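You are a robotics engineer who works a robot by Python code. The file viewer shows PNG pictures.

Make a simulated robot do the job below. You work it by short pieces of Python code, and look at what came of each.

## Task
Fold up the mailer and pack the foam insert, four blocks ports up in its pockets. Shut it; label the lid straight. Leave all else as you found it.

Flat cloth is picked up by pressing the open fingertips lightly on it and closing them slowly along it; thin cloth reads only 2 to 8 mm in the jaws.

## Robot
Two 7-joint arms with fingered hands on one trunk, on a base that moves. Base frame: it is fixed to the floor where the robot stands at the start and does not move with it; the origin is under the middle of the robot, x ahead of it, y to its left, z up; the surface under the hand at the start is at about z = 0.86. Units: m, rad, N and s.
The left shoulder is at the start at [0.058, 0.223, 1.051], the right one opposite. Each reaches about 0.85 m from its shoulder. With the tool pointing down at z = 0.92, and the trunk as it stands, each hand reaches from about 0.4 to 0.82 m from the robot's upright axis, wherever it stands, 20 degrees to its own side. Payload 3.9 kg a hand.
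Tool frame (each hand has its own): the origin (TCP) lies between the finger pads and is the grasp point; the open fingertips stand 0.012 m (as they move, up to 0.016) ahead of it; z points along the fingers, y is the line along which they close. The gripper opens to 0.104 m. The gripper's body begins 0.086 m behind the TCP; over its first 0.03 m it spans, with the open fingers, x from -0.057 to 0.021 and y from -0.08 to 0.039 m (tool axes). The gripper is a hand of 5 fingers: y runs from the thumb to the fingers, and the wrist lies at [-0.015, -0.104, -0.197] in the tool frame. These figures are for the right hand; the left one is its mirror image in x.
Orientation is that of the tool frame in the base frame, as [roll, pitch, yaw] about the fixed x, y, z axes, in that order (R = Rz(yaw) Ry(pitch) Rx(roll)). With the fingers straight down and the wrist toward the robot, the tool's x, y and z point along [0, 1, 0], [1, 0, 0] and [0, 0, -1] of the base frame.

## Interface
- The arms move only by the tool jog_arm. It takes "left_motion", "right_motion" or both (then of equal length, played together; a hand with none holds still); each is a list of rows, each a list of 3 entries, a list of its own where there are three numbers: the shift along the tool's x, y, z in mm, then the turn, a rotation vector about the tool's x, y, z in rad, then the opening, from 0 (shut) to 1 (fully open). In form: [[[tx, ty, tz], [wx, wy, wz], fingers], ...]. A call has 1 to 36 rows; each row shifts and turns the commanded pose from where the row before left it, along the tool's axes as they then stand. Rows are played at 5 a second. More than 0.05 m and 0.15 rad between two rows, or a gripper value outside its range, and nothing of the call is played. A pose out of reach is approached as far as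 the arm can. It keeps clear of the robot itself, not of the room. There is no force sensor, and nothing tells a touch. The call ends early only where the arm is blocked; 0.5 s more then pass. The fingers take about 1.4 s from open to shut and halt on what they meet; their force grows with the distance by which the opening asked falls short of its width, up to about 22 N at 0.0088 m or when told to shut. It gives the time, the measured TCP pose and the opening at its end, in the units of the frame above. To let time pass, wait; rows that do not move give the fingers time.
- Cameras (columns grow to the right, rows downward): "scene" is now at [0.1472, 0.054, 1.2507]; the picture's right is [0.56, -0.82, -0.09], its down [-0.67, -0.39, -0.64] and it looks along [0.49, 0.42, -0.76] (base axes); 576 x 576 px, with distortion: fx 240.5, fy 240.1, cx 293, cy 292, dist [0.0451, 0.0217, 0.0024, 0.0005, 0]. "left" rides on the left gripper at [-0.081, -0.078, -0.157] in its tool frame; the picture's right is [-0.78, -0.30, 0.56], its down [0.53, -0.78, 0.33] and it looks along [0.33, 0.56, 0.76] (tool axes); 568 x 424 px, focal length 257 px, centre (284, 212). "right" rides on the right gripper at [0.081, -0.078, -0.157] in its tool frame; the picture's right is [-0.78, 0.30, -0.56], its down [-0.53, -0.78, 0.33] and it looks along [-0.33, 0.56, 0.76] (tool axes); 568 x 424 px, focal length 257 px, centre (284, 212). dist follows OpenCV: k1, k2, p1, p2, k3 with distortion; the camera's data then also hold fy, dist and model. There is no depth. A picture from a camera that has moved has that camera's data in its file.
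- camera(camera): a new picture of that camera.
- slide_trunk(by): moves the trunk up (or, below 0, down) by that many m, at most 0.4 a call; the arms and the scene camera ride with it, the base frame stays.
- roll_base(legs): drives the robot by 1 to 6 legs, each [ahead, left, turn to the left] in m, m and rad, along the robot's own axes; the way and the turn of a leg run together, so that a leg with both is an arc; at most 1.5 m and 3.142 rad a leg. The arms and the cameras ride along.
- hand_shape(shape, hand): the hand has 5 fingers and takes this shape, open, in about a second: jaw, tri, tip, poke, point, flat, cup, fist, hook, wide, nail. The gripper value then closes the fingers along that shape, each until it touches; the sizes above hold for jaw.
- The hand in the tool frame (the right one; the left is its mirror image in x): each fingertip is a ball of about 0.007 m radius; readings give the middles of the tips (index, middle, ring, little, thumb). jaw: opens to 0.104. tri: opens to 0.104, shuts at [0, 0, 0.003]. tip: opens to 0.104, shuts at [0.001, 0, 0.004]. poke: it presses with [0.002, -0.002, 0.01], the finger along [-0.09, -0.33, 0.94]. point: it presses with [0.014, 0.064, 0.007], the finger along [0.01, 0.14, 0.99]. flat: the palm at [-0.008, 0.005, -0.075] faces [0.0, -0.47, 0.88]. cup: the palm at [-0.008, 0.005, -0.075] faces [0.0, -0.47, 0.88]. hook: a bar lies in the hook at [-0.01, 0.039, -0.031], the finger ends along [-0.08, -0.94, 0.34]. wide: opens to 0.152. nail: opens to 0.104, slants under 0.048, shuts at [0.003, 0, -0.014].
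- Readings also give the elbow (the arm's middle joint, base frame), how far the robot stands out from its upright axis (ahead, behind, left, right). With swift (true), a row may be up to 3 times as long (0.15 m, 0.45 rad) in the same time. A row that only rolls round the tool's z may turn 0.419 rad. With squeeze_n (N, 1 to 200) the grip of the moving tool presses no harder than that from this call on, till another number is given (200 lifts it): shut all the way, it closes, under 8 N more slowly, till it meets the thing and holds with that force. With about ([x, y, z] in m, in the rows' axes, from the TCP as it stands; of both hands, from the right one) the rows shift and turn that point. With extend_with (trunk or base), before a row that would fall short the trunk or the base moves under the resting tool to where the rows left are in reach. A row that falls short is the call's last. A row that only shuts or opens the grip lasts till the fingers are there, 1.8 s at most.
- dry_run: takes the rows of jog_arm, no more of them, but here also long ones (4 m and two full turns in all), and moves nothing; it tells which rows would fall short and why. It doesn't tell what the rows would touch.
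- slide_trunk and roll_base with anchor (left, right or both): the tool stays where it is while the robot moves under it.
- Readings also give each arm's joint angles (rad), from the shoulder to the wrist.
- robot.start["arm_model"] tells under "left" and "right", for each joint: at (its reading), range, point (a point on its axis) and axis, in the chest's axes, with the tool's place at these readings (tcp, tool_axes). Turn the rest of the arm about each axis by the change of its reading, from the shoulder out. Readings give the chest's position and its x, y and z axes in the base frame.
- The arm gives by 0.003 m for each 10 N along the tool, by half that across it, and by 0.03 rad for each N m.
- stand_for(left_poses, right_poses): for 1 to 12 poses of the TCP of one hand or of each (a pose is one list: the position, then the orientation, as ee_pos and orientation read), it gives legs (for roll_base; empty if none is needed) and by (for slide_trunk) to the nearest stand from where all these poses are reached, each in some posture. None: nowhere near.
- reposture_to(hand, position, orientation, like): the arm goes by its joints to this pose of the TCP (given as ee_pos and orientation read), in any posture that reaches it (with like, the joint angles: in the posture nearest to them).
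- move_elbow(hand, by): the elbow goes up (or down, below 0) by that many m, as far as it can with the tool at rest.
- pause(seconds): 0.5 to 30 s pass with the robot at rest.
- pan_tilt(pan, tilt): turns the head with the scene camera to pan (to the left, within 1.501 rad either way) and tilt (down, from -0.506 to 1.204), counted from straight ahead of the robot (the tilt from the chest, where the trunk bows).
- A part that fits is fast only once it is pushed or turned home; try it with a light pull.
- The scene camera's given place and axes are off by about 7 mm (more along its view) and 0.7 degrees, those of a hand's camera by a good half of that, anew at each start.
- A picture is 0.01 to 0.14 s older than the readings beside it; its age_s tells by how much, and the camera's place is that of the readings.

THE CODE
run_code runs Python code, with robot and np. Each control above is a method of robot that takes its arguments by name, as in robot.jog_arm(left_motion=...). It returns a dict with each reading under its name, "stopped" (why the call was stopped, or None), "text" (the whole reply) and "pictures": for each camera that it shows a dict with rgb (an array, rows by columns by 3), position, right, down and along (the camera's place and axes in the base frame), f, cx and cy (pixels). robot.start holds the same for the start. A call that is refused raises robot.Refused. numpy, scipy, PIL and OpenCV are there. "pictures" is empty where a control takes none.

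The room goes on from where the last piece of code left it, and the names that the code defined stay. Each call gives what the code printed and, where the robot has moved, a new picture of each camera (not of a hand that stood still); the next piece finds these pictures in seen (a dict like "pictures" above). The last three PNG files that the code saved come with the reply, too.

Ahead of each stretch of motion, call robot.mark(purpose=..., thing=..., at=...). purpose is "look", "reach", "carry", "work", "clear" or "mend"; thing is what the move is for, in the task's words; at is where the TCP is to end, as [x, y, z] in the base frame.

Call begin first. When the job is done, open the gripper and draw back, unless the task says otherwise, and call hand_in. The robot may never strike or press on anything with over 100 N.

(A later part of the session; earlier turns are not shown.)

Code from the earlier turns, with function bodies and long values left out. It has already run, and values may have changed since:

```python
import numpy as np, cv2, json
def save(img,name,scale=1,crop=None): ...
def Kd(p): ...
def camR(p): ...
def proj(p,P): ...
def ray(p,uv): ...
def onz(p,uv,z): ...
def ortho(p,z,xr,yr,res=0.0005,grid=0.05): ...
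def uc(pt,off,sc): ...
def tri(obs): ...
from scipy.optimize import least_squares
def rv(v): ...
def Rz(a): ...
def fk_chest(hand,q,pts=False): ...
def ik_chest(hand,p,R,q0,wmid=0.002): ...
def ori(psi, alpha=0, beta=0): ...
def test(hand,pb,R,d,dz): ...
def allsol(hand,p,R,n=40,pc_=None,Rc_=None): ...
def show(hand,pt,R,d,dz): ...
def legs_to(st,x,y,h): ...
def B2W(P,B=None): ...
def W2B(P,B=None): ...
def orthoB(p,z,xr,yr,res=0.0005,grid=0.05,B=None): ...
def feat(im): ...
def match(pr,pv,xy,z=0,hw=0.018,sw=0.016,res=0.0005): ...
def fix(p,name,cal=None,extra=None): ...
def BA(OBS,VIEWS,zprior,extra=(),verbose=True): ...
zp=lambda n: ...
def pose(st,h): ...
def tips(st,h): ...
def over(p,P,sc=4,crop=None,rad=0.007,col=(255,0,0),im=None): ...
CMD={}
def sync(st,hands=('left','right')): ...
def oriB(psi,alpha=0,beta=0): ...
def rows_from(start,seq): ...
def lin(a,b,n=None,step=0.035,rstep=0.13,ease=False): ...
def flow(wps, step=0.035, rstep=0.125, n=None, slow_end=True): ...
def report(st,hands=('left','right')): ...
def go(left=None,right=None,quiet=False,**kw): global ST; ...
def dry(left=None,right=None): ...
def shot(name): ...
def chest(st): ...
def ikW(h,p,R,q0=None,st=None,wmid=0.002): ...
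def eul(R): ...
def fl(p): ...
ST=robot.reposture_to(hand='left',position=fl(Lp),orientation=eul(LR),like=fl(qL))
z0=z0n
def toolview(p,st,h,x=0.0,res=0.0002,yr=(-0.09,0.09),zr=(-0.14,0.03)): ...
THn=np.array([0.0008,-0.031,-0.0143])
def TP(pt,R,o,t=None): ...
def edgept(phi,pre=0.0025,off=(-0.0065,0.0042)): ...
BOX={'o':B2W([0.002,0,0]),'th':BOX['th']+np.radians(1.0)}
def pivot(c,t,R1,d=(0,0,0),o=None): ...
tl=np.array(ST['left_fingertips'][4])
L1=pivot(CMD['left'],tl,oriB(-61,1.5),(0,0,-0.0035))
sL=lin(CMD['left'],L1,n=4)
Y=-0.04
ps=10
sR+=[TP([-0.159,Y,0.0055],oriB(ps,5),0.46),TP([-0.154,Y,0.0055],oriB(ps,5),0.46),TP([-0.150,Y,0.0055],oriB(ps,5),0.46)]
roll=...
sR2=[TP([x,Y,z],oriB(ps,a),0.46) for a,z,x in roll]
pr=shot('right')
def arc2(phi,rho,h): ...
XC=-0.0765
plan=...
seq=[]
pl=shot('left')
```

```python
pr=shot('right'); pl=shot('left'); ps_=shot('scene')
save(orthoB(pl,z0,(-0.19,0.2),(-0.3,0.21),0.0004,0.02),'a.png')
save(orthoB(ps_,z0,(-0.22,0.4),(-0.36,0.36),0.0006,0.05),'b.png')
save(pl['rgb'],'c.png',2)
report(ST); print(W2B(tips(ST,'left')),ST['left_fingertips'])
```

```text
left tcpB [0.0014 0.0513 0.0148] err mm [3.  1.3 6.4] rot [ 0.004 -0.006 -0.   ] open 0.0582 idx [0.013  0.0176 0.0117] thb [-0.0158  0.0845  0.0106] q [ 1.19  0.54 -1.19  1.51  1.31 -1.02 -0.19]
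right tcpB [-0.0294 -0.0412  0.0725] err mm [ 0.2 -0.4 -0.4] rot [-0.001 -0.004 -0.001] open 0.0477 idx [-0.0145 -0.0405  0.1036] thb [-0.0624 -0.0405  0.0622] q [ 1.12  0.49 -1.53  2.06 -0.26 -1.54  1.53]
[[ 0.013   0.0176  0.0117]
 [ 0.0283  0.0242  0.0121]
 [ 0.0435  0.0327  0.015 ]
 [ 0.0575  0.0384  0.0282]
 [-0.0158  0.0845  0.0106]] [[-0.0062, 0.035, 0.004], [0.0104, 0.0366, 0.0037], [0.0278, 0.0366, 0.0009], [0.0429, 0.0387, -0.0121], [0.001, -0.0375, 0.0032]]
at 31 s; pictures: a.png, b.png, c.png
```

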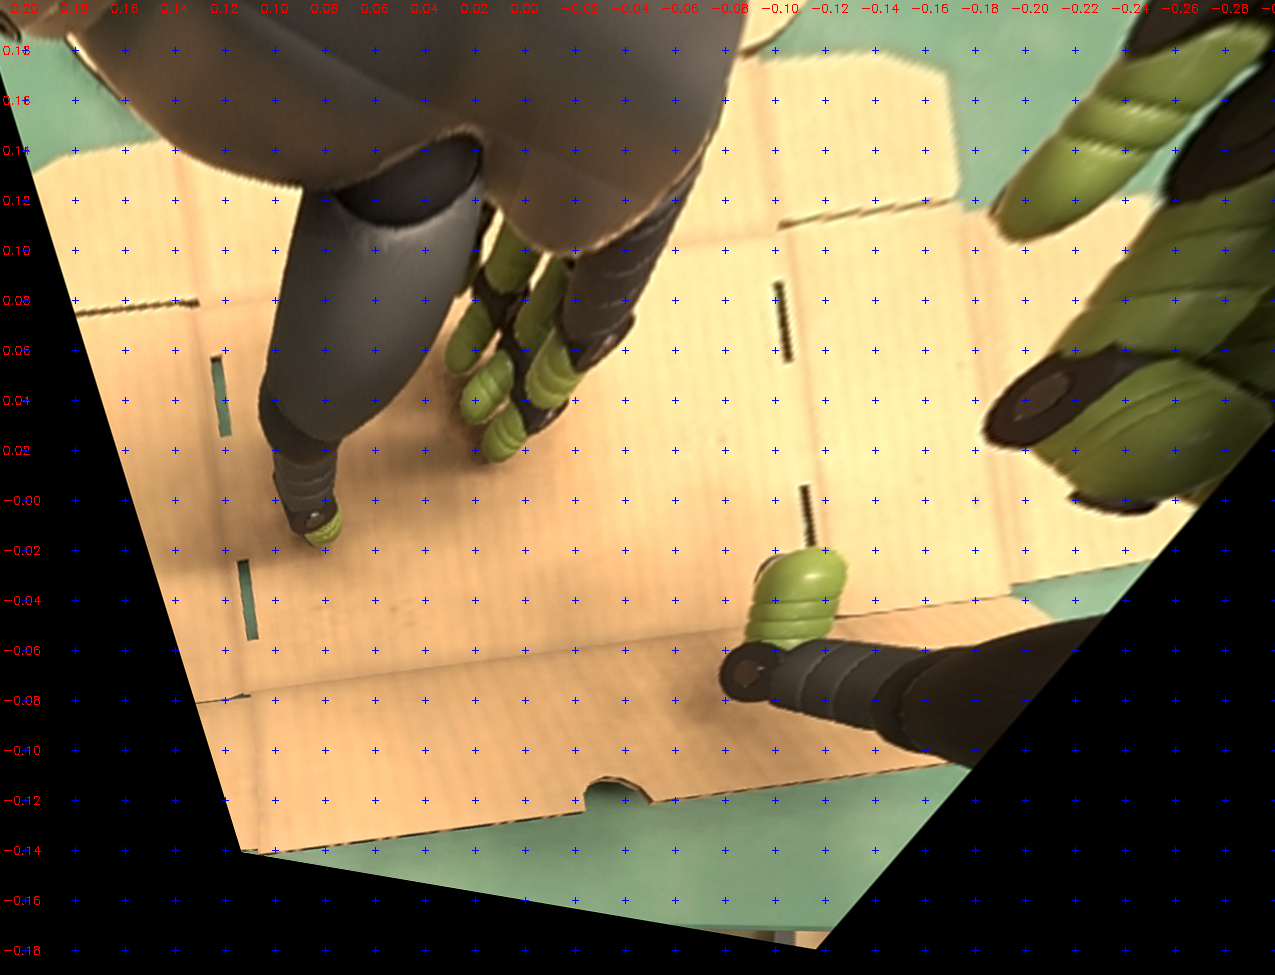

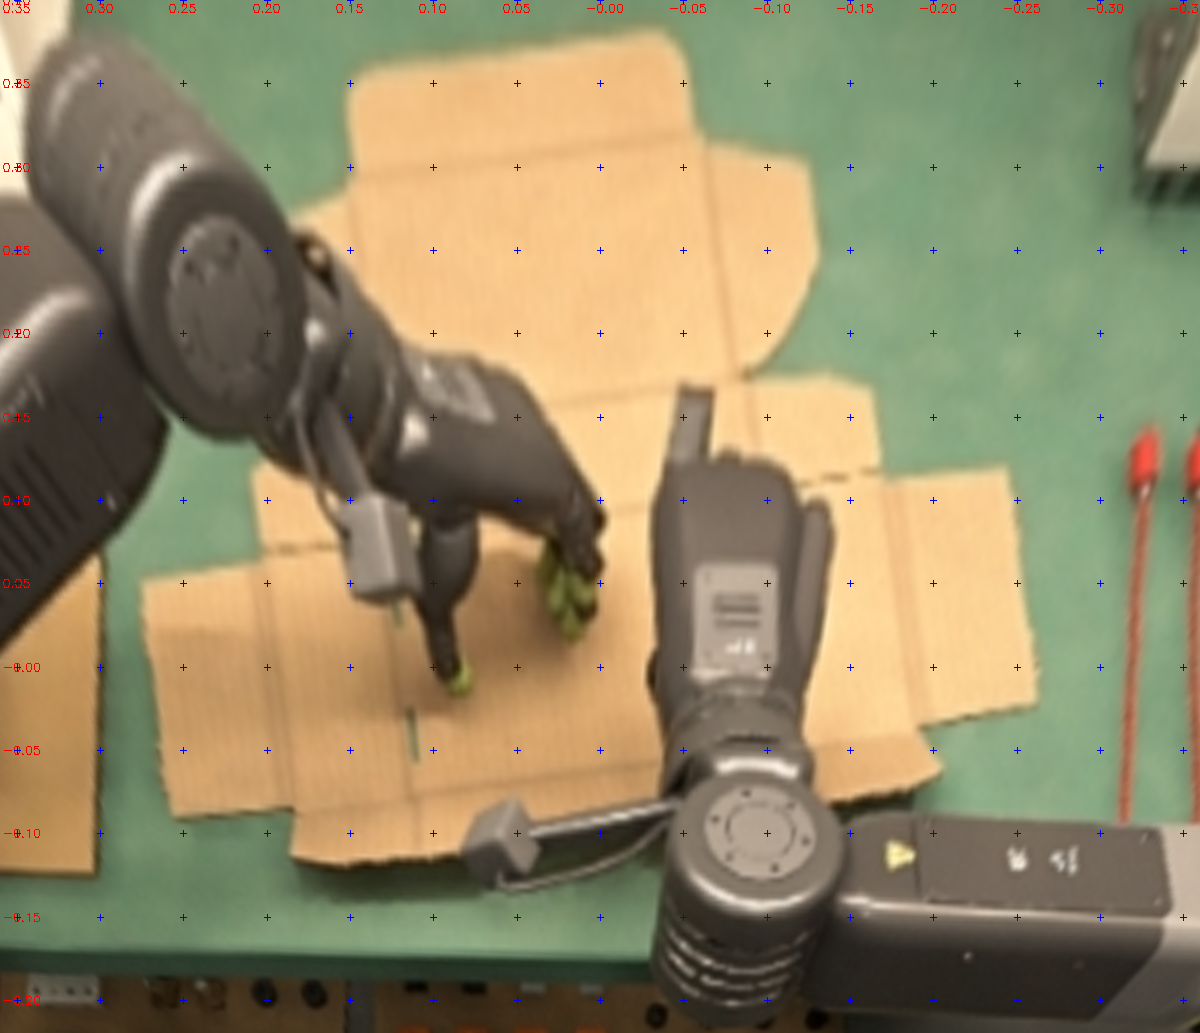

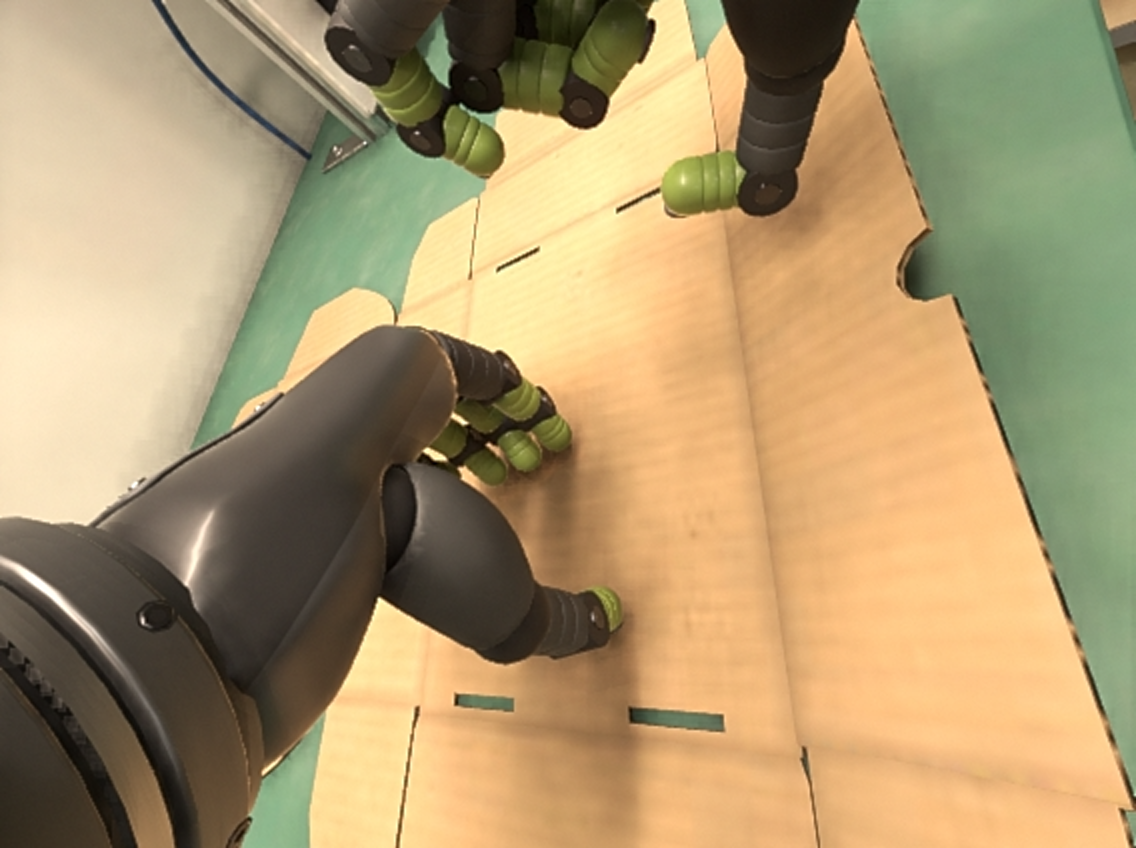

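```python
BOX={'o':B2W([0.016,0.0045,0]),'th':BOX['th']+np.radians(7.4)}
ZH=0.0022; DX=0.0765; DY=0.118; HW=0.0697
def T4(R=np.eye(3),t=(0,0,0)):
    T=np.eye(4); T[:3,:3]=R; T[:3,3]=t; return T
def child(T,org,outdir,ang):
    # panel frame: x along the panel away from its hinge, y along the hinge, z its inner (printed-up) side
    a=np.arctan2(outdir[1],outdir[0]); return T@T4(Rz(a),(org[0],org[1],0))@T4(rv([0,-np.radians(ang),0]))
A0=dict(F=0,B=0,LID=0,TU=0,DL=0,DR=0,eFL=0,eFR=0,eBL=0,eBR=0,L=0,L1=0,L2=0,R=0,R1=0,R2=0)
def model(A):
    A={**A0,**A}; T0=T4(t=(0,0,ZH)); M={}
    M['base']=(T0,[(-DX,-DY),(DX,-DY),(DX,DY),(-DX,DY)])
    for i,(sx,sy) in enumerate([(1,1),(-1,1),(1,-1),(-1,-1)]): M['slot%d'%i]=(T0,[(sx*a,sy*b) for a,b in[(0.0255,0.1105),(0.0565,0.1105),(0.0565,0.1147),(0.0255,0.1147)]])
    TF=child(T0,(-DX,0),(-1,0),A['F']); TB=child(T0,(DX,0),(1,0),A['B'])
    M['F']=(TF,[(0,-0.115),(HW,-0.115),(HW,-0.0105),(HW-0.0075,-0.0075),(HW-0.0105,0),(HW-0.0075,0.0075),(HW,0.0105),(HW,0.115),(0,0.115)])
    M['B']=(TB,[(0,-0.115),(HW,-0.115),(HW,0.115),(0,0.115)])
    ear=[(0,0.0035),(0.07,0.0035),(0.073,0.007),(0.073,0.052),(0.047,0.0645),(0,0.0675)]
    for n,T,sg in[('eFL',TF,-1),('eFR',TF,1),('eBL',TB,1),('eBR',TB,-1)]:
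        M[n]=(child(T,(0,sg*0.115),(0,sg),A[n]),[(a,-sg*b) for a,b in ear])
    TL_=child(TB,(HW,0),(1,0),A['LID']); M['LID']=(TL_,[(0,-0.107),(0.150,-0.107),(0.150,0.107),(0,0.107)])
    M['TU']=(child(TL_,(0.150,0),(1,0),A['TU']),[(0,-0.103),(0.045,-0.103),(0.057,-0.098),(0.0625,-0.085),(0.0625,0.085),(0.057,0.098),(0.045,0.103),(0,0.103)])
    du=[(0,0.002),(0.015,0.007),(0.03,0.02),(0.046,0.042),(0.061,0.067),(0.061,0.124),(0,0.144)]
    for n,sg in[('DL',1),('DR',-1)]: M[n]=(child(TL_,(0,sg*0.107),(0,sg),A[n]),[(a,-sg*b) for a,b in du])
    for n,sg in[('L',1),('R',-1)]:
        T1=child(T0,(0,sg*DY),(0,sg),A[n]); M[n]=(T1,[(0,-0.078),(0.0705,-0.078),(0.0705,0.078),(0,0.078)])
        T2=child(T1,(0.0705,0),(1,0),A[n+'1']); M[n+'1']=(T2,[(0,-0.0745),(0.006,-0.0745),(0.006,0.0745),(0,0.0745)])
        T3=child(T2,(0.006,0),(1,0),A[n+'2']); M[n+'2']=(T3,[(0,-0.0745),(0.068,-0.072),(0.068,-0.055),(0.071,-0.054),(0.071,-0.028),(0.068,-0.027),(0.068,0.027),(0.071,0.028),(0.071,0.054),(0.068,0.055),(0.068,0.072),(0,0.0745)])
    return M
def mpt(A,n,xy,z=0.0):
    return (model(A)[n][0]@np.array([xy[0],xy[1],z,1]))[:3]
def draw(p,A,sc=2,crop=None,only=None,B=None):
    x0,y0,x1,y1=crop or (0,0,p['rgb'].shape[1],p['rgb'].shape[0])
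    im=cv2.resize(p['rgb'][y0:y1,x0:x1],None,fx=sc,fy=sc,interpolation=cv2.INTER_CUBIC)
    for n,(T,poly) in model(A).items():
        if only and not any(n.startswith(o) for o in only): continue
        P=np.array([[a,b,0,1] for a,b in poly+poly[:1]])@T.T
        for a,b in zip(P[:-1,:3],P[1:,:3]):
            uv=(proj(p,B2W(np.linspace(a,b,8),B))-[x0,y0]+0.5)*sc-0.5
            for u,v in zip(uv[:-1],uv[1:]):
                if np.abs(np.r_[u,v]).max()<4000: cv2.line(im,tuple(np.round(u*4).astype(int)),tuple(np.round(v*4).astype(int)),(0,0,255),1,cv2.LINE_AA,2)
    return im
def fitA(A,free,obs,box=False):
    # obs: (picture, panel, (a,b) on the panel, pixel)
    def un(x):
        A2={**A,**dict(zip(free,x))}; B=BOX
        if box: B={'o':B2W([x[-3]/1000,x[-2]/1000,0]),'th':BOX['th']+np.radians(x[-1])}
        return A2,B
    def f(x):
        A2,B=un(x); return np.concatenate([proj(p,B2W(mpt(A2,n,xy),B))[0]-uv for p,n,xy,uv in obs])
    r_=least_squares(f,np.r_[[A.get(k,0) for k in free],[0,0,0] if box else []].astype(float),diff_step=None,x_scale=1.0)
    print('fit',dict(zip(list(free)+(['dx','dy','dth'] if box else []),np.round(r_.x,1))),'res',np.round(r_.fun,1))
    return un(r_.x)
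A,_=fitA({'F':30},['F'],[(pl,'F',(HW,0.0105),uc((955,296),(0,0),2)),(pl,'F',(HW,-0.0105),uc((932,230),(0,0),2))][::1] if False else [(pl,'F',(HW,-0.0105),uc((955,296),(0,0),2)),(pl,'F',(HW,0.0105),uc((932,230),(0,0),2))])
save(draw(pl,A),'a.png'); save(draw(pr,A),'b.png'); save(draw(ps_,A,5,(180,200,410,350)),'c.png')
report(ST)
```

```text
fit {'F': np.float64(27.5)} res [-1.5  1.3 -1.   2.8]
left tcpB [-0.0084  0.0482  0.0148] err mm [3.1 0.9 6.4] rot [ 0.003 -0.006 -0.   ] open 0.0582 idx [-0.0012  0.0133  0.0117] thb [-0.0212  0.0834  0.0106] q [ 1.19  0.54 -1.19  1.51  1.31 -1.02 -0.19]
right tcpB [-0.0509 -0.0395  0.0725] err mm [ 0.1 -0.4 -0.4] rot [-0.002 -0.004 -0.001] open 0.0477 idx [-0.0361 -0.0407  0.1036] thb [-0.0836 -0.0345  0.0622] q [ 1.12  0.49 -1.53  2.06 -0.26 -1.54  1.53]
at 31 s; pictures: a.png, b.png, c.png
```

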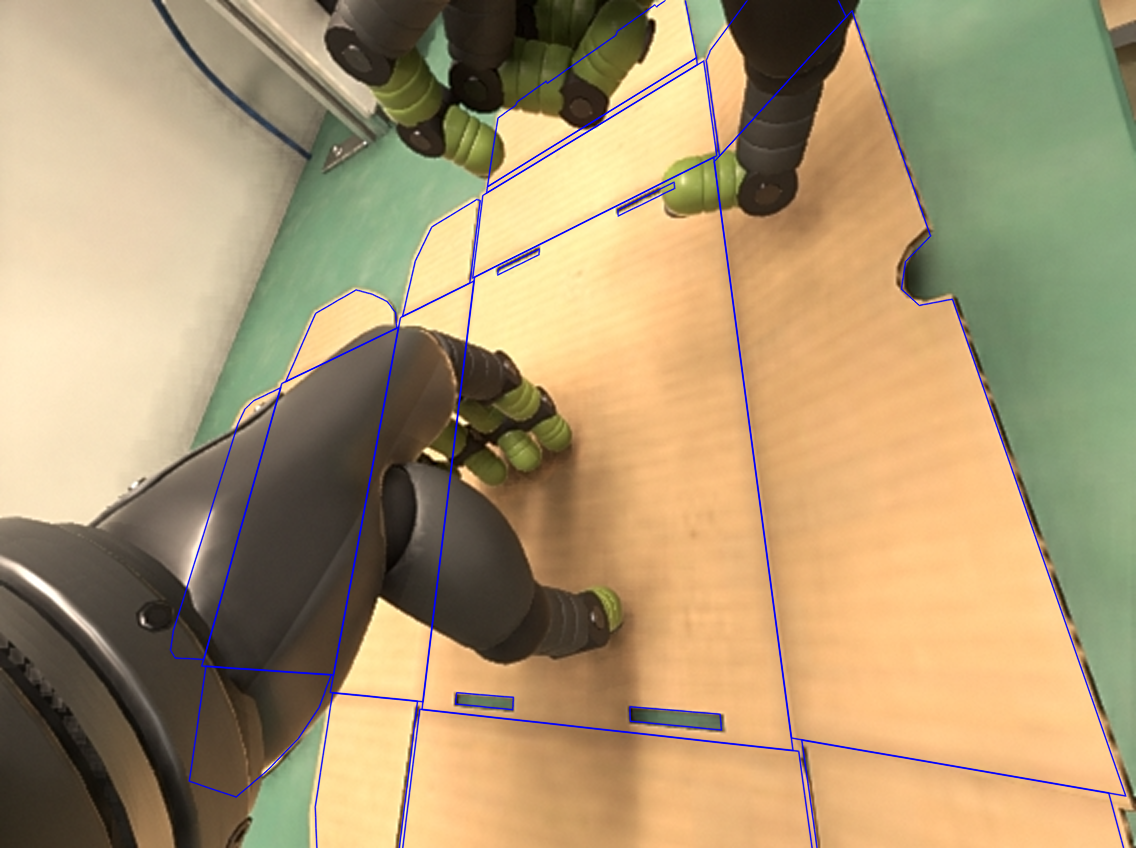

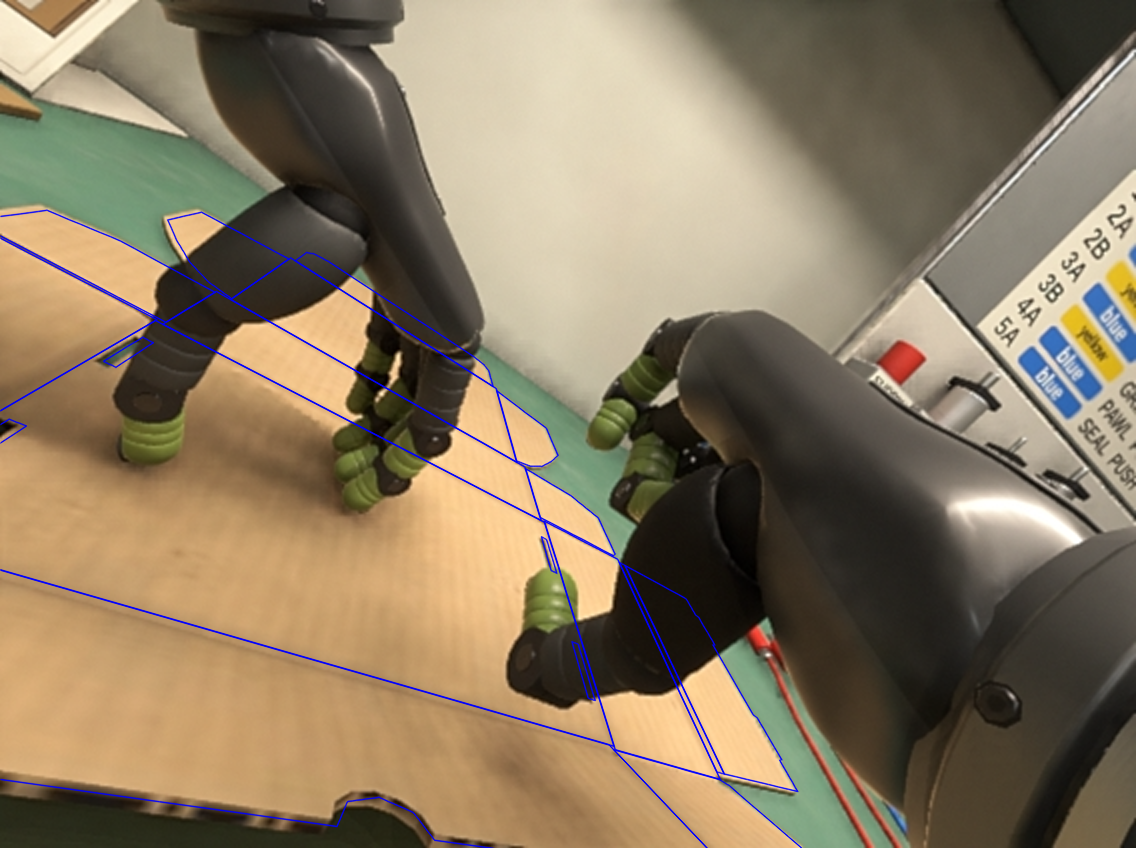

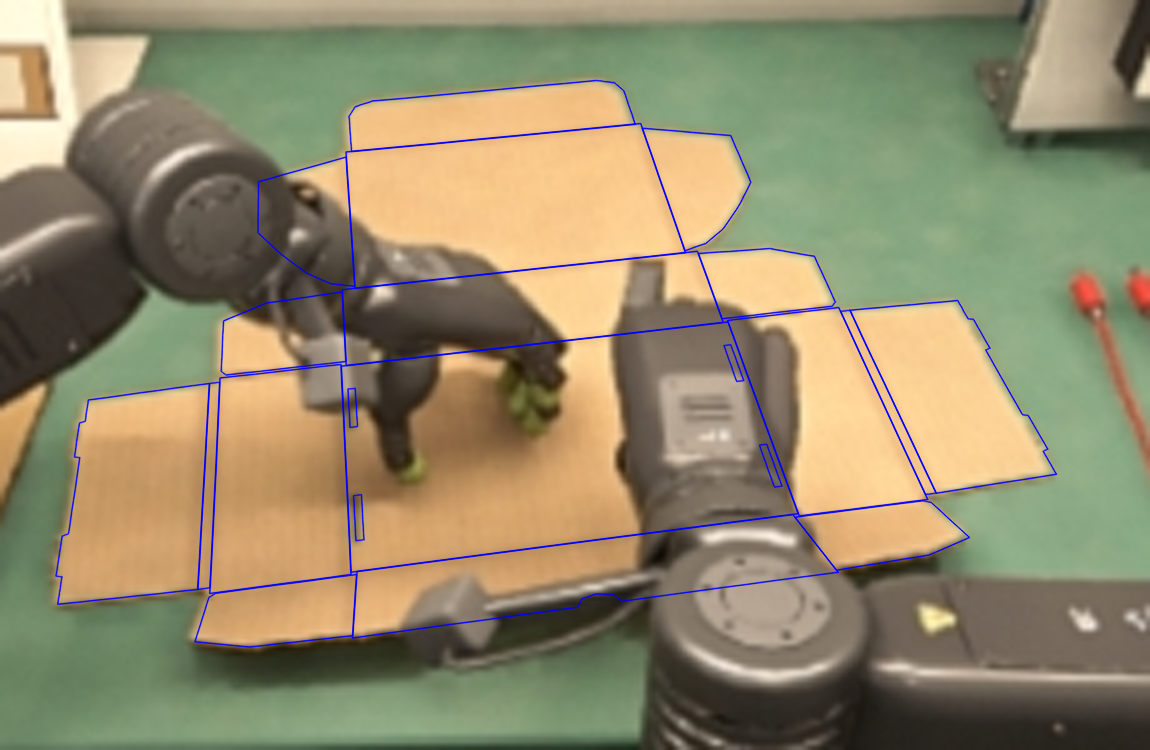

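```python
Rl=oriB(-85,1.0)
sL=[[CMD['left'][0]+[0,0,0.008],CMD['left'][1],0.56]]
sL+=lin([sL[0][0]+[0,0,0.005],sL[0][1],0.56],[B2W([0.005,0.045,0.021]),Rl,0.56],n=3)
sL+=[[B2W([0.005,0.045,0.012]),Rl,0.56],[B2W([0.005,0.045,0.007]),Rl,0.56]]
Rr=oriB(-7,40); Y=-0.032
sR=flow([CMD['right'],TP([-0.135,Y,0.058],Rr,0.46),TP([-0.156,Y,0.044],Rr,0.46),TP([-0.154,Y,0.022],Rr,0.46),TP([-0.132,Y,0.0195],Rr,0.46)],step=0.02,slow_end=False)
for ph in(36,47,58,69,80,91,102,112,120,125):
    a,b=arc2(ph,0.054,0.0085); sR.append(TP([-DX+a,Y,ZH+b],Rr,0.46))
dry(left=sL+[sL[-1]]*(len(sR)-len(sL)),right=sR)
robot.mark(purpose='work',thing='mailer front wall',at=fl(sR[-1][0]))
go(left=sL,right=sR); print(ST['right_fingertips'])
pr=shot('right'); pl=shot('left'); A={'F':125}
save(draw(pl,A),'a.png'); save(draw(pr,A),'b.png')
```

```text
every row is in reach
left fingertips at the last pose, as now bent (base frame): [[0.551, -0.074, 0.864], [0.566, -0.067, 0.864], [0.582, -0.06, 0.867], [0.596, -0.054, 0.88], [0.524, -0.006, 0.863]]
right fingertips at the last pose, as now bent (base frame): [[0.562, -0.12, 0.951], [0.518, -0.143, 0.953], [0.514, -0.16, 0.958], [0.513, -0.172, 0.962], [0.515, -0.133, 0.91]]
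left tcpB [0.0066 0.0447 0.0152] err mm [ 1.6 -0.3  8.2] rot [ 0.008 -0.008 -0.003] open 0.058 idx [0.0034 0.0093 0.0115] thb [0.0042 0.0804 0.0116] q [ 1.24  0.44 -1.18  1.25  1.56 -1.13 -0.69]
right tcpB [-0.02   -0.0363  0.061 ] err mm [-0.2  0.6  0.7] rot [-0.    -0.003  0.001] open 0.0459 idx [-0.0052 -0.0374  0.092 ] thb [-0.0526 -0.0302  0.053 ] q [ 1.15  0.46 -1.55  1.94 -0.24 -1.44  1.56]
[[0.0007, 0.0314, -0.0141], [-0.0086, -0.0036, -0.0467], [-0.0253, -0.0071, -0.0557], [-0.0364, -0.0078, -0.0618], [0.0021, -0.0304, -0.0152]]
at 35 s; pictures: scene, right, left, a.png, b.png
```

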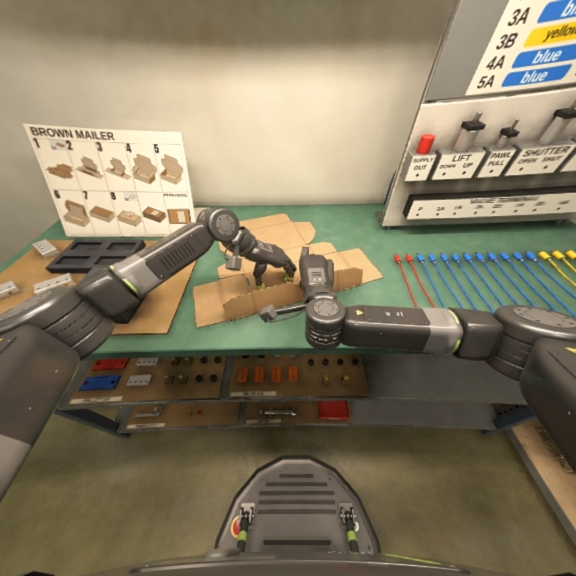

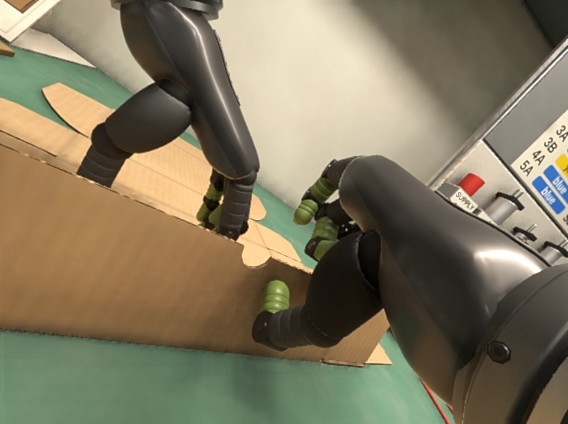

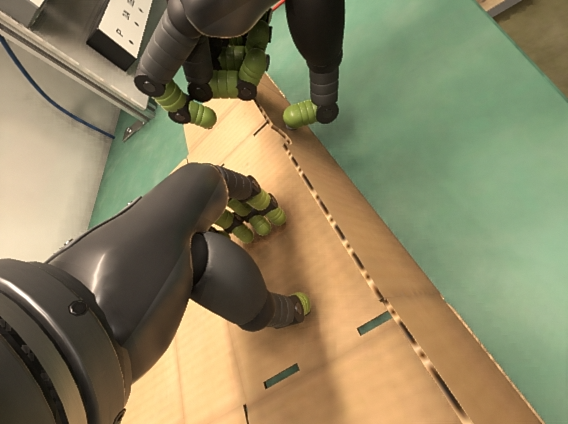

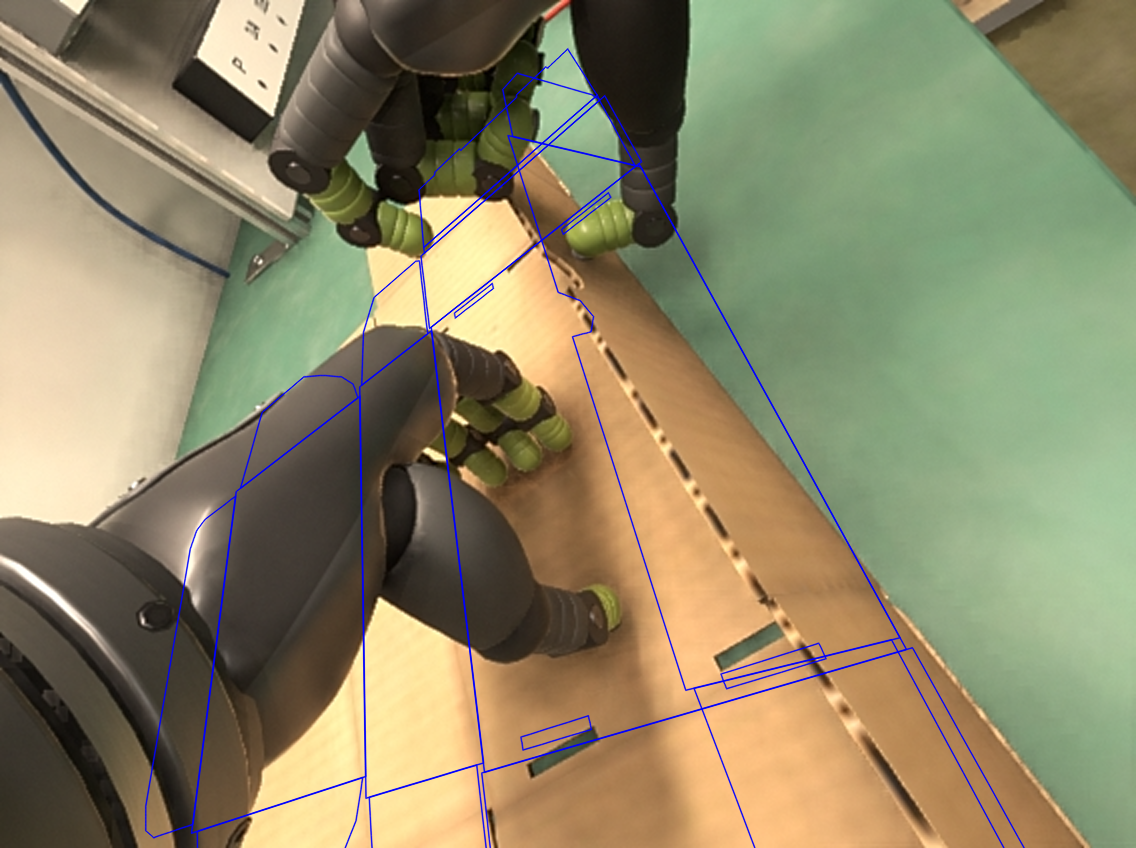

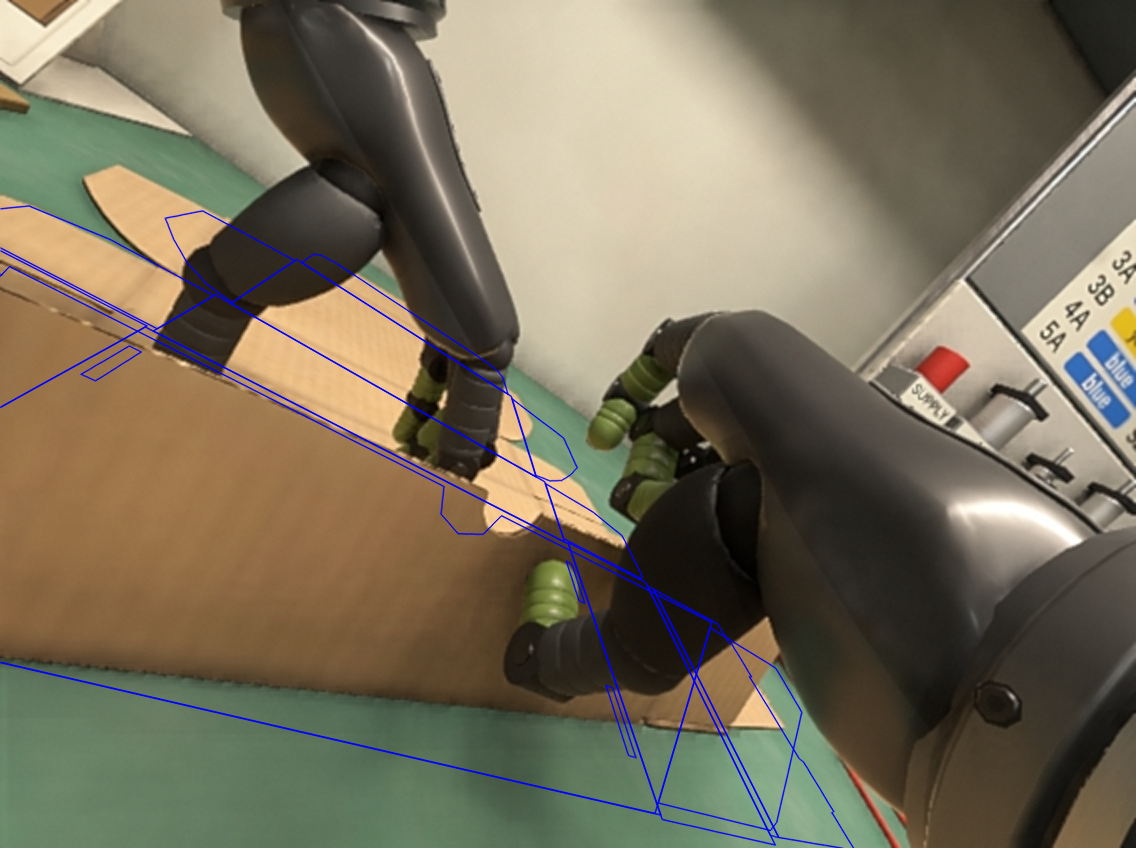

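```python
u2=lambda p:uc(p,(0,0),2)
obs=[(pl,'base',(0.0565,0.1105),u2((528,764))),(pl,'base',(0.0255,0.1105),u2((591,727))),(pl,'base',(-0.0255,0.1105),u2((715,657))),(pl,'base',(-0.0255,0.1147),u2((723,672))),(pl,'base',(0.0565,-0.1125),u2((508,270))),
(pl,'F',(HW,-0.115),u2((768,600))),(pl,'F',(0,-0.115),u2((888,597))),(pr,'F',(HW,-0.0105),u2((486,488))),(pr,'F',(HW,0.0105),u2((542,513))),(pr,'F',(0,0.115),u2((643,722)))]
A,Bn=fitA({'F':110},['F'],obs,box=True)
save(draw(pl,A,B=Bn),'a.png'); save(draw(pr,A,B=Bn),'b.png')
print(np.degrees(Bn['th']),W2B(tips(ST,'left'),Bn),W2B(tips(ST,'right'),Bn))
```

```text
fit {'F': np.float64(103.9), 'dx': np.float64(8.9), 'dy': np.float64(-1.3), 'dth': np.float64(5.3)} res [ -1.2  -8.9   0.4  -5.4   2.1   0.7   1.3   0.1 -37.4  33.7  -1.2   7.2  -0.6   2.7   0.8   5.5   1.8   6.3   3.4  19.9]
27.61207978833212 [[-0.0045  0.011   0.0115]
 [ 0.0121  0.0093  0.012 ]
 [ 0.0294  0.0092  0.0149]
 [ 0.0444  0.0071  0.0281]
 [ 0.0029  0.0818  0.0116]] [[-0.0173 -0.0346  0.092 ]
 [-0.066  -0.0336  0.0943]
 [-0.0778 -0.0481  0.099 ]
 [-0.0845 -0.058   0.1032]
 [-0.0639 -0.0231  0.053 ]]
at 35 s; pictures: a.png, b.png
```

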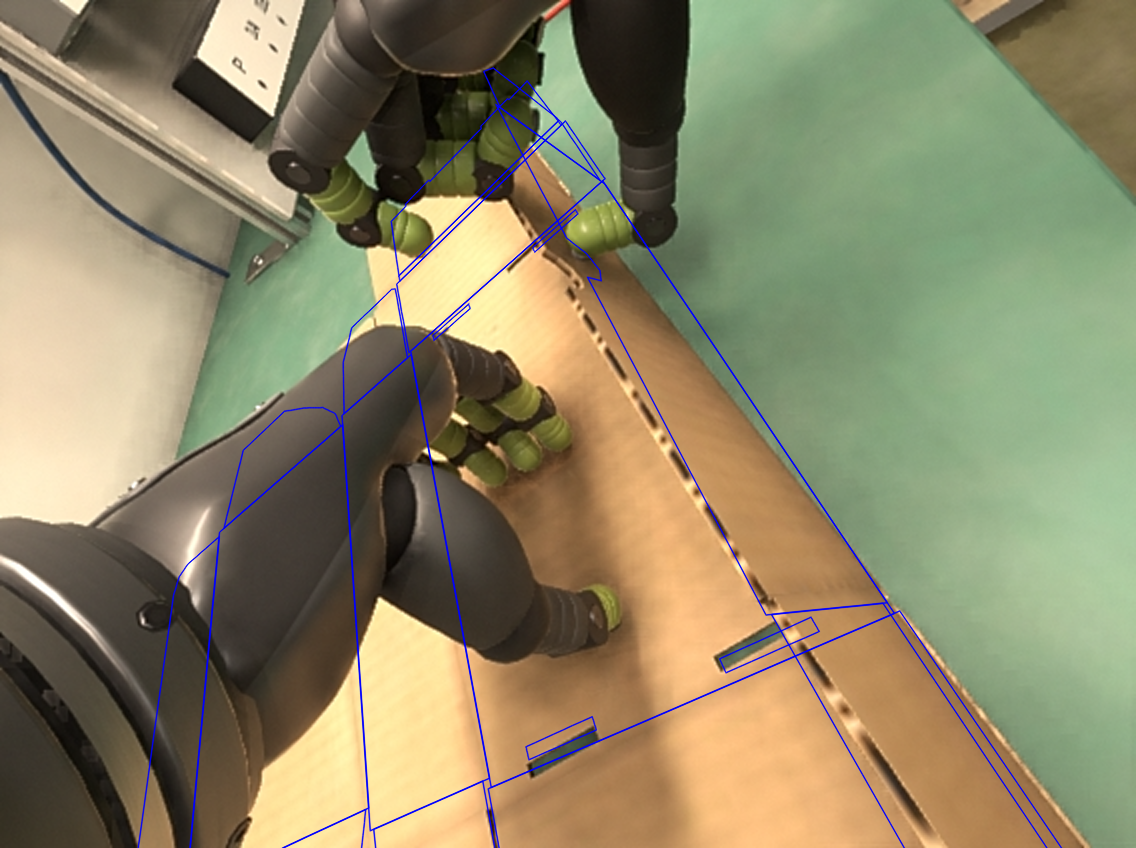

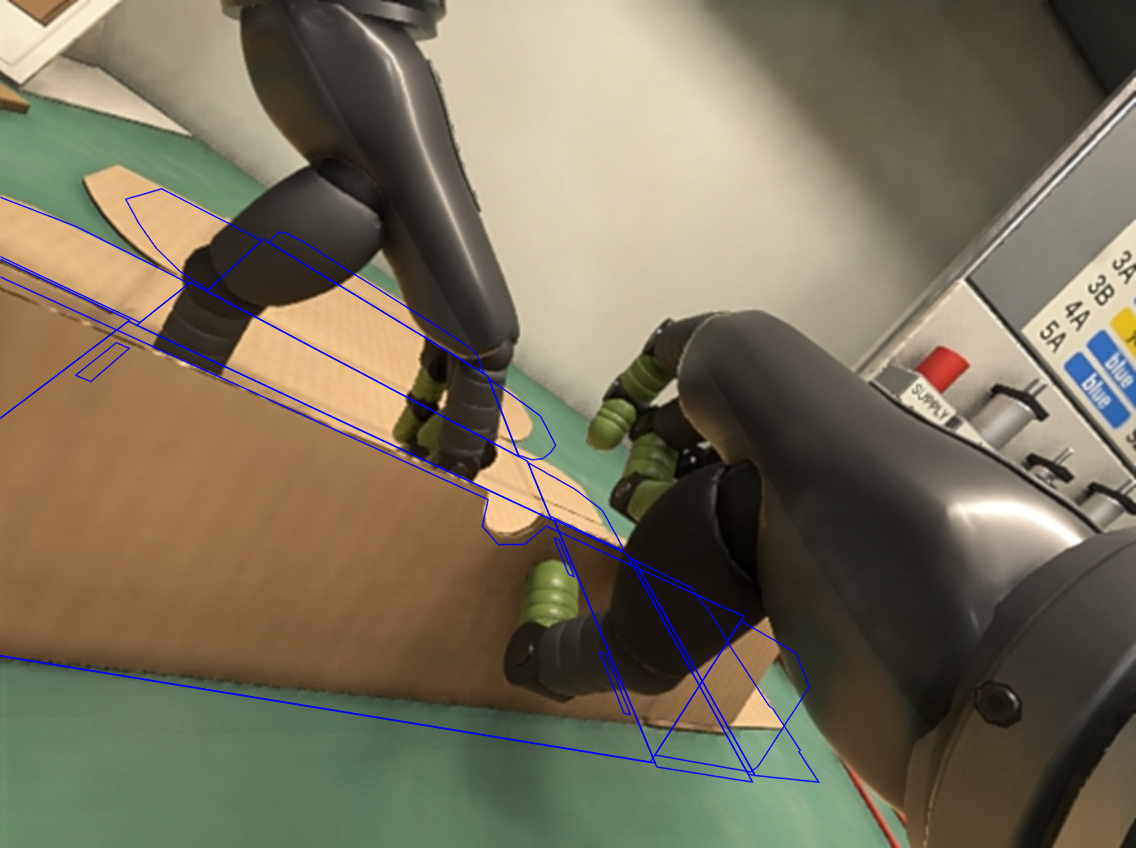

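```python
obs[4]=(pl,'base',(-0.0255,-0.1125),u2((508,270)))
A,Bn=fitA({'F':110},['F'],obs,box=True)
save(draw(pl,A,B=Bn),'a.png'); save(draw(shot('scene'),A,5,(170,195,410,350),B=Bn),'b.png')
print(np.degrees(Bn['th']),W2B(tips(ST,'left'),Bn),W2B(tips(ST,'right'),Bn))
```

```text
fit {'F': np.float64(102.5), 'dx': np.float64(16.4), 'dy': np.float64(1.9), 'dth': np.float64(9.1)} res [ 0.6  0.6  1.8  1.   1.8  1.8  1.4  1.1  2.7 -0.9 -0.6  0.6 -4.5 -2.1  2.   0.2  1.4 -0.5 -2.4  1.5]
31.441083349596326 [[-0.0117  0.0094  0.0115]
 [ 0.0047  0.0065  0.012 ]
 [ 0.022   0.0052  0.0149]
 [ 0.0368  0.0021  0.0281]
 [ 0.0004  0.0794  0.0116]] [[-0.0276 -0.0353  0.092 ]
 [-0.076  -0.031   0.0943]
 [-0.0888 -0.0447  0.099 ]
 [-0.0962 -0.0542  0.1032]
 [-0.0732 -0.0207  0.053 ]]
at 35 s; pictures: a.png, b.png
```

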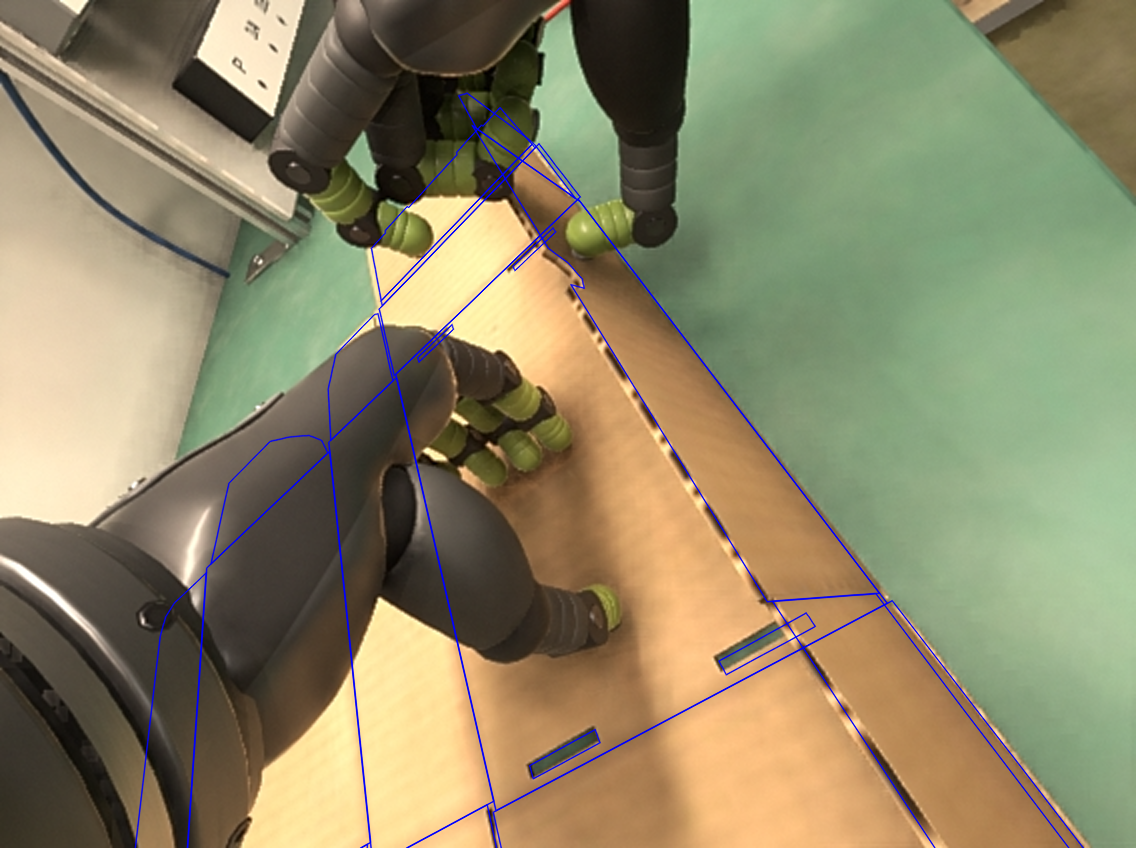

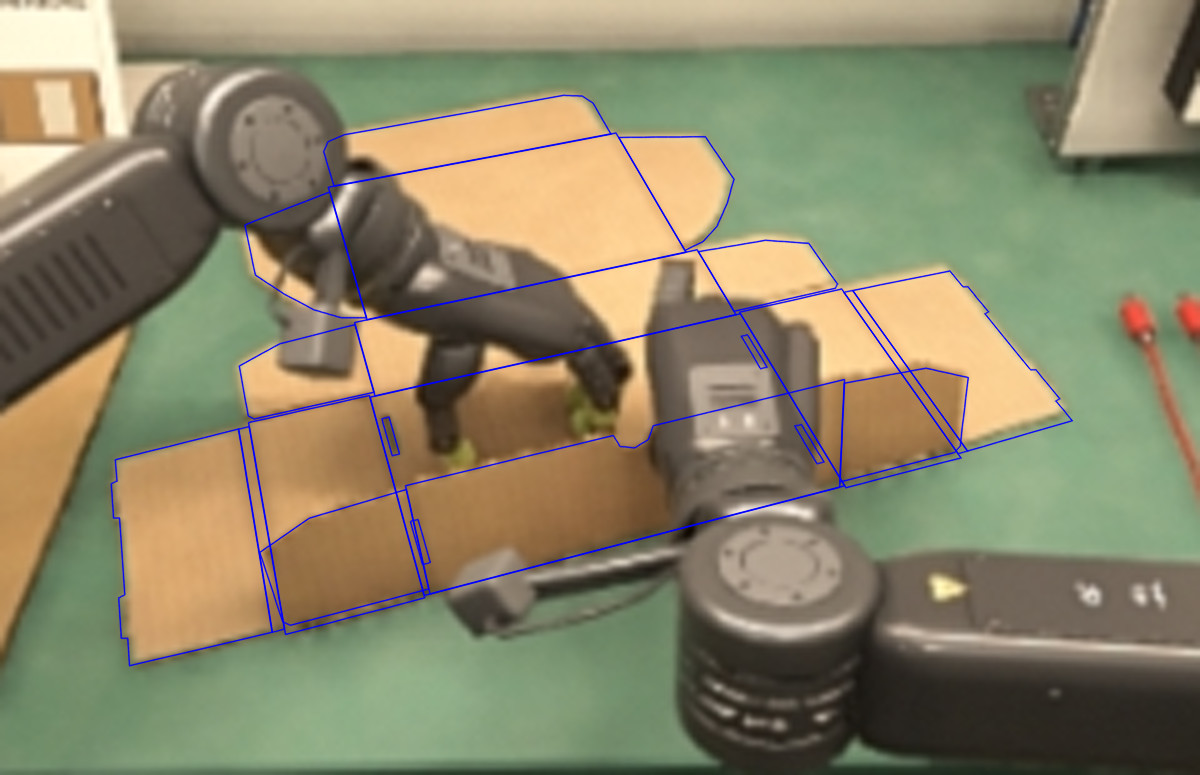

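```python
BOX=Bn
ST=robot.pause(seconds=2); report(ST); print(ST['right_fingertips'][4],ST['left_fingertips'])
pl2=shot('left')
a=cv2.cvtColor(pl['rgb'],cv2.COLOR_RGB2GRAY); b=cv2.cvtColor(pl2['rgb'],cv2.COLOR_RGB2GRAY)
save(np.dstack([a,b,b]),'a.png',2)
```

```text
left tcpB [-0.0024  0.0437  0.0149] err mm [ 2.  -0.6  7.9] rot [ 0.008 -0.006 -0.003] open 0.0588 idx [-0.0112  0.0093  0.0112] thb [-0.0007  0.0811  0.011 ] q [ 1.24  0.44 -1.18  1.25  1.56 -1.13 -0.68]
right tcpB [-0.0421 -0.0318  0.0605] err mm [-0.1  0.6  0.2] rot [-0.001 -0.003  0.001] open 0.0483 idx [-0.0276 -0.0353  0.0915] thb [-0.0744 -0.0221  0.0503] q [ 1.15  0.46 -1.55  1.94 -0.24 -1.44  1.56]
[0.0004, -0.0323, -0.0139] [[-0.0062, 0.035, 0.004], [0.0104, 0.0366, 0.0037], [0.0278, 0.0366, 0.0009], [0.0429, 0.0387, -0.0121], [-0.0012, -0.0374, 0.0036]]
at 37 s; pictures: scene, a.png
```

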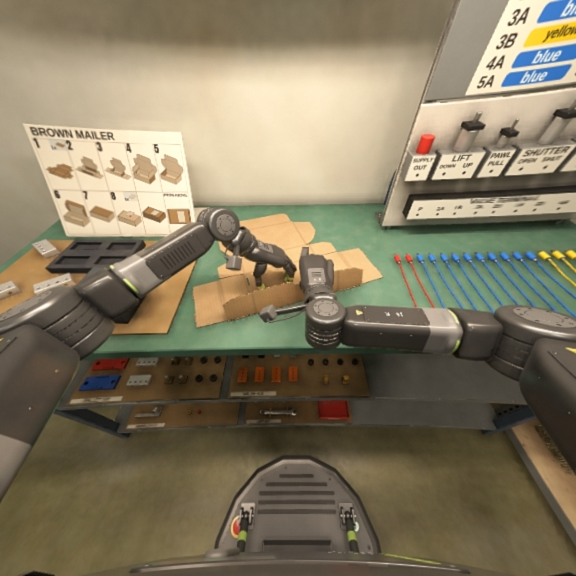

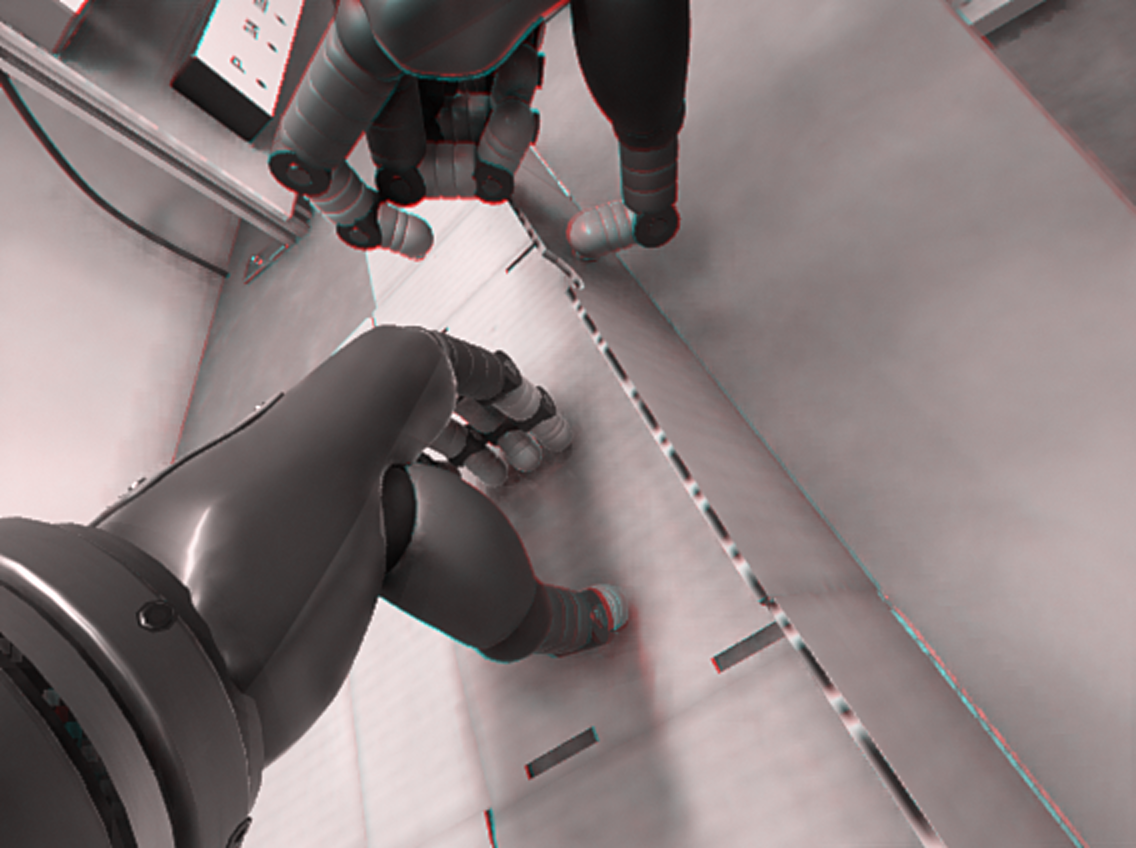

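```python
tl=np.array([0,-0.0374,0.0036])
L1=pivot(CMD['left'],tl,CMD['left'][1]@rv([np.radians(3.5),0,0]),(0,0,0.001))
print('finger z before/after',W2B(CMD['left'][0]+CMD['left'][1]@[0,0.036,0.004])[2],W2B(L1[0]+L1[1]@[0,0.036,0.004])[2])
if (L1[0]+L1[1]@[0,0.036,0.004])[2]>(CMD['left'][0]+CMD['left'][1]@[0,0.036,0.004])[2]:
    L1=pivot(CMD['left'],tl,CMD['left'][1]@rv([-np.radians(3.5),0,0]),(0,0,0.001))
sL=lin(CMD['left'],L1,n=2)
Rr=CMD['right'][1]; Y=-0.022
sR=[CMD['right']]*2
for ph in(109,116,122,126):
    a,b=arc2(ph,0.052,0.009); sR.append(TP([-DX+a,Y,ZH+b],Rr,0.46))
robot.mark(purpose='work',thing='mailer front wall',at=fl(sR[-1][0]))
go(left=sL,right=sR); print(ST['right_fingertips'][4],ST['left_fingertips'])
pr=shot('right'); pl=shot('left'); A={'F':126}
save(draw(pl,A),'a.png'); save(draw(pr,A),'b.png')
```

```text
finger z before/after 0.003628895851116698 0.0001465459754341758
left tcpB [-0.0026  0.0417  0.0158] err mm [ 1.9 -2.5 10.1] rot [-0.024 -0.001  0.004] open 0.0569 idx [-0.0111  0.0071  0.0111] thb [-0.0003  0.0792  0.0128] q [ 1.25  0.43 -1.19  1.24  1.55 -1.15 -0.66]
right tcpB [-0.0227 -0.0314  0.0601] err mm [-0.9  0.5  1.6] rot [-0.003 -0.003  0.002] open 0.047 idx [-0.0082 -0.0348  0.0911] thb [-0.0542 -0.0213  0.0519] q [ 1.15  0.43 -1.53  1.86 -0.23 -1.4   1.56]
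[0.001, -0.0306, -0.0151] [[-0.0062, 0.0352, 0.004], [0.0109, 0.0359, 0.0028], [0.0278, 0.0366, 0.0009], [0.0429, 0.0387, -0.0121], [-0.0003, -0.0375, 0.0037]]
at 39 s; pictures: scene, right, a.png, b.png
```

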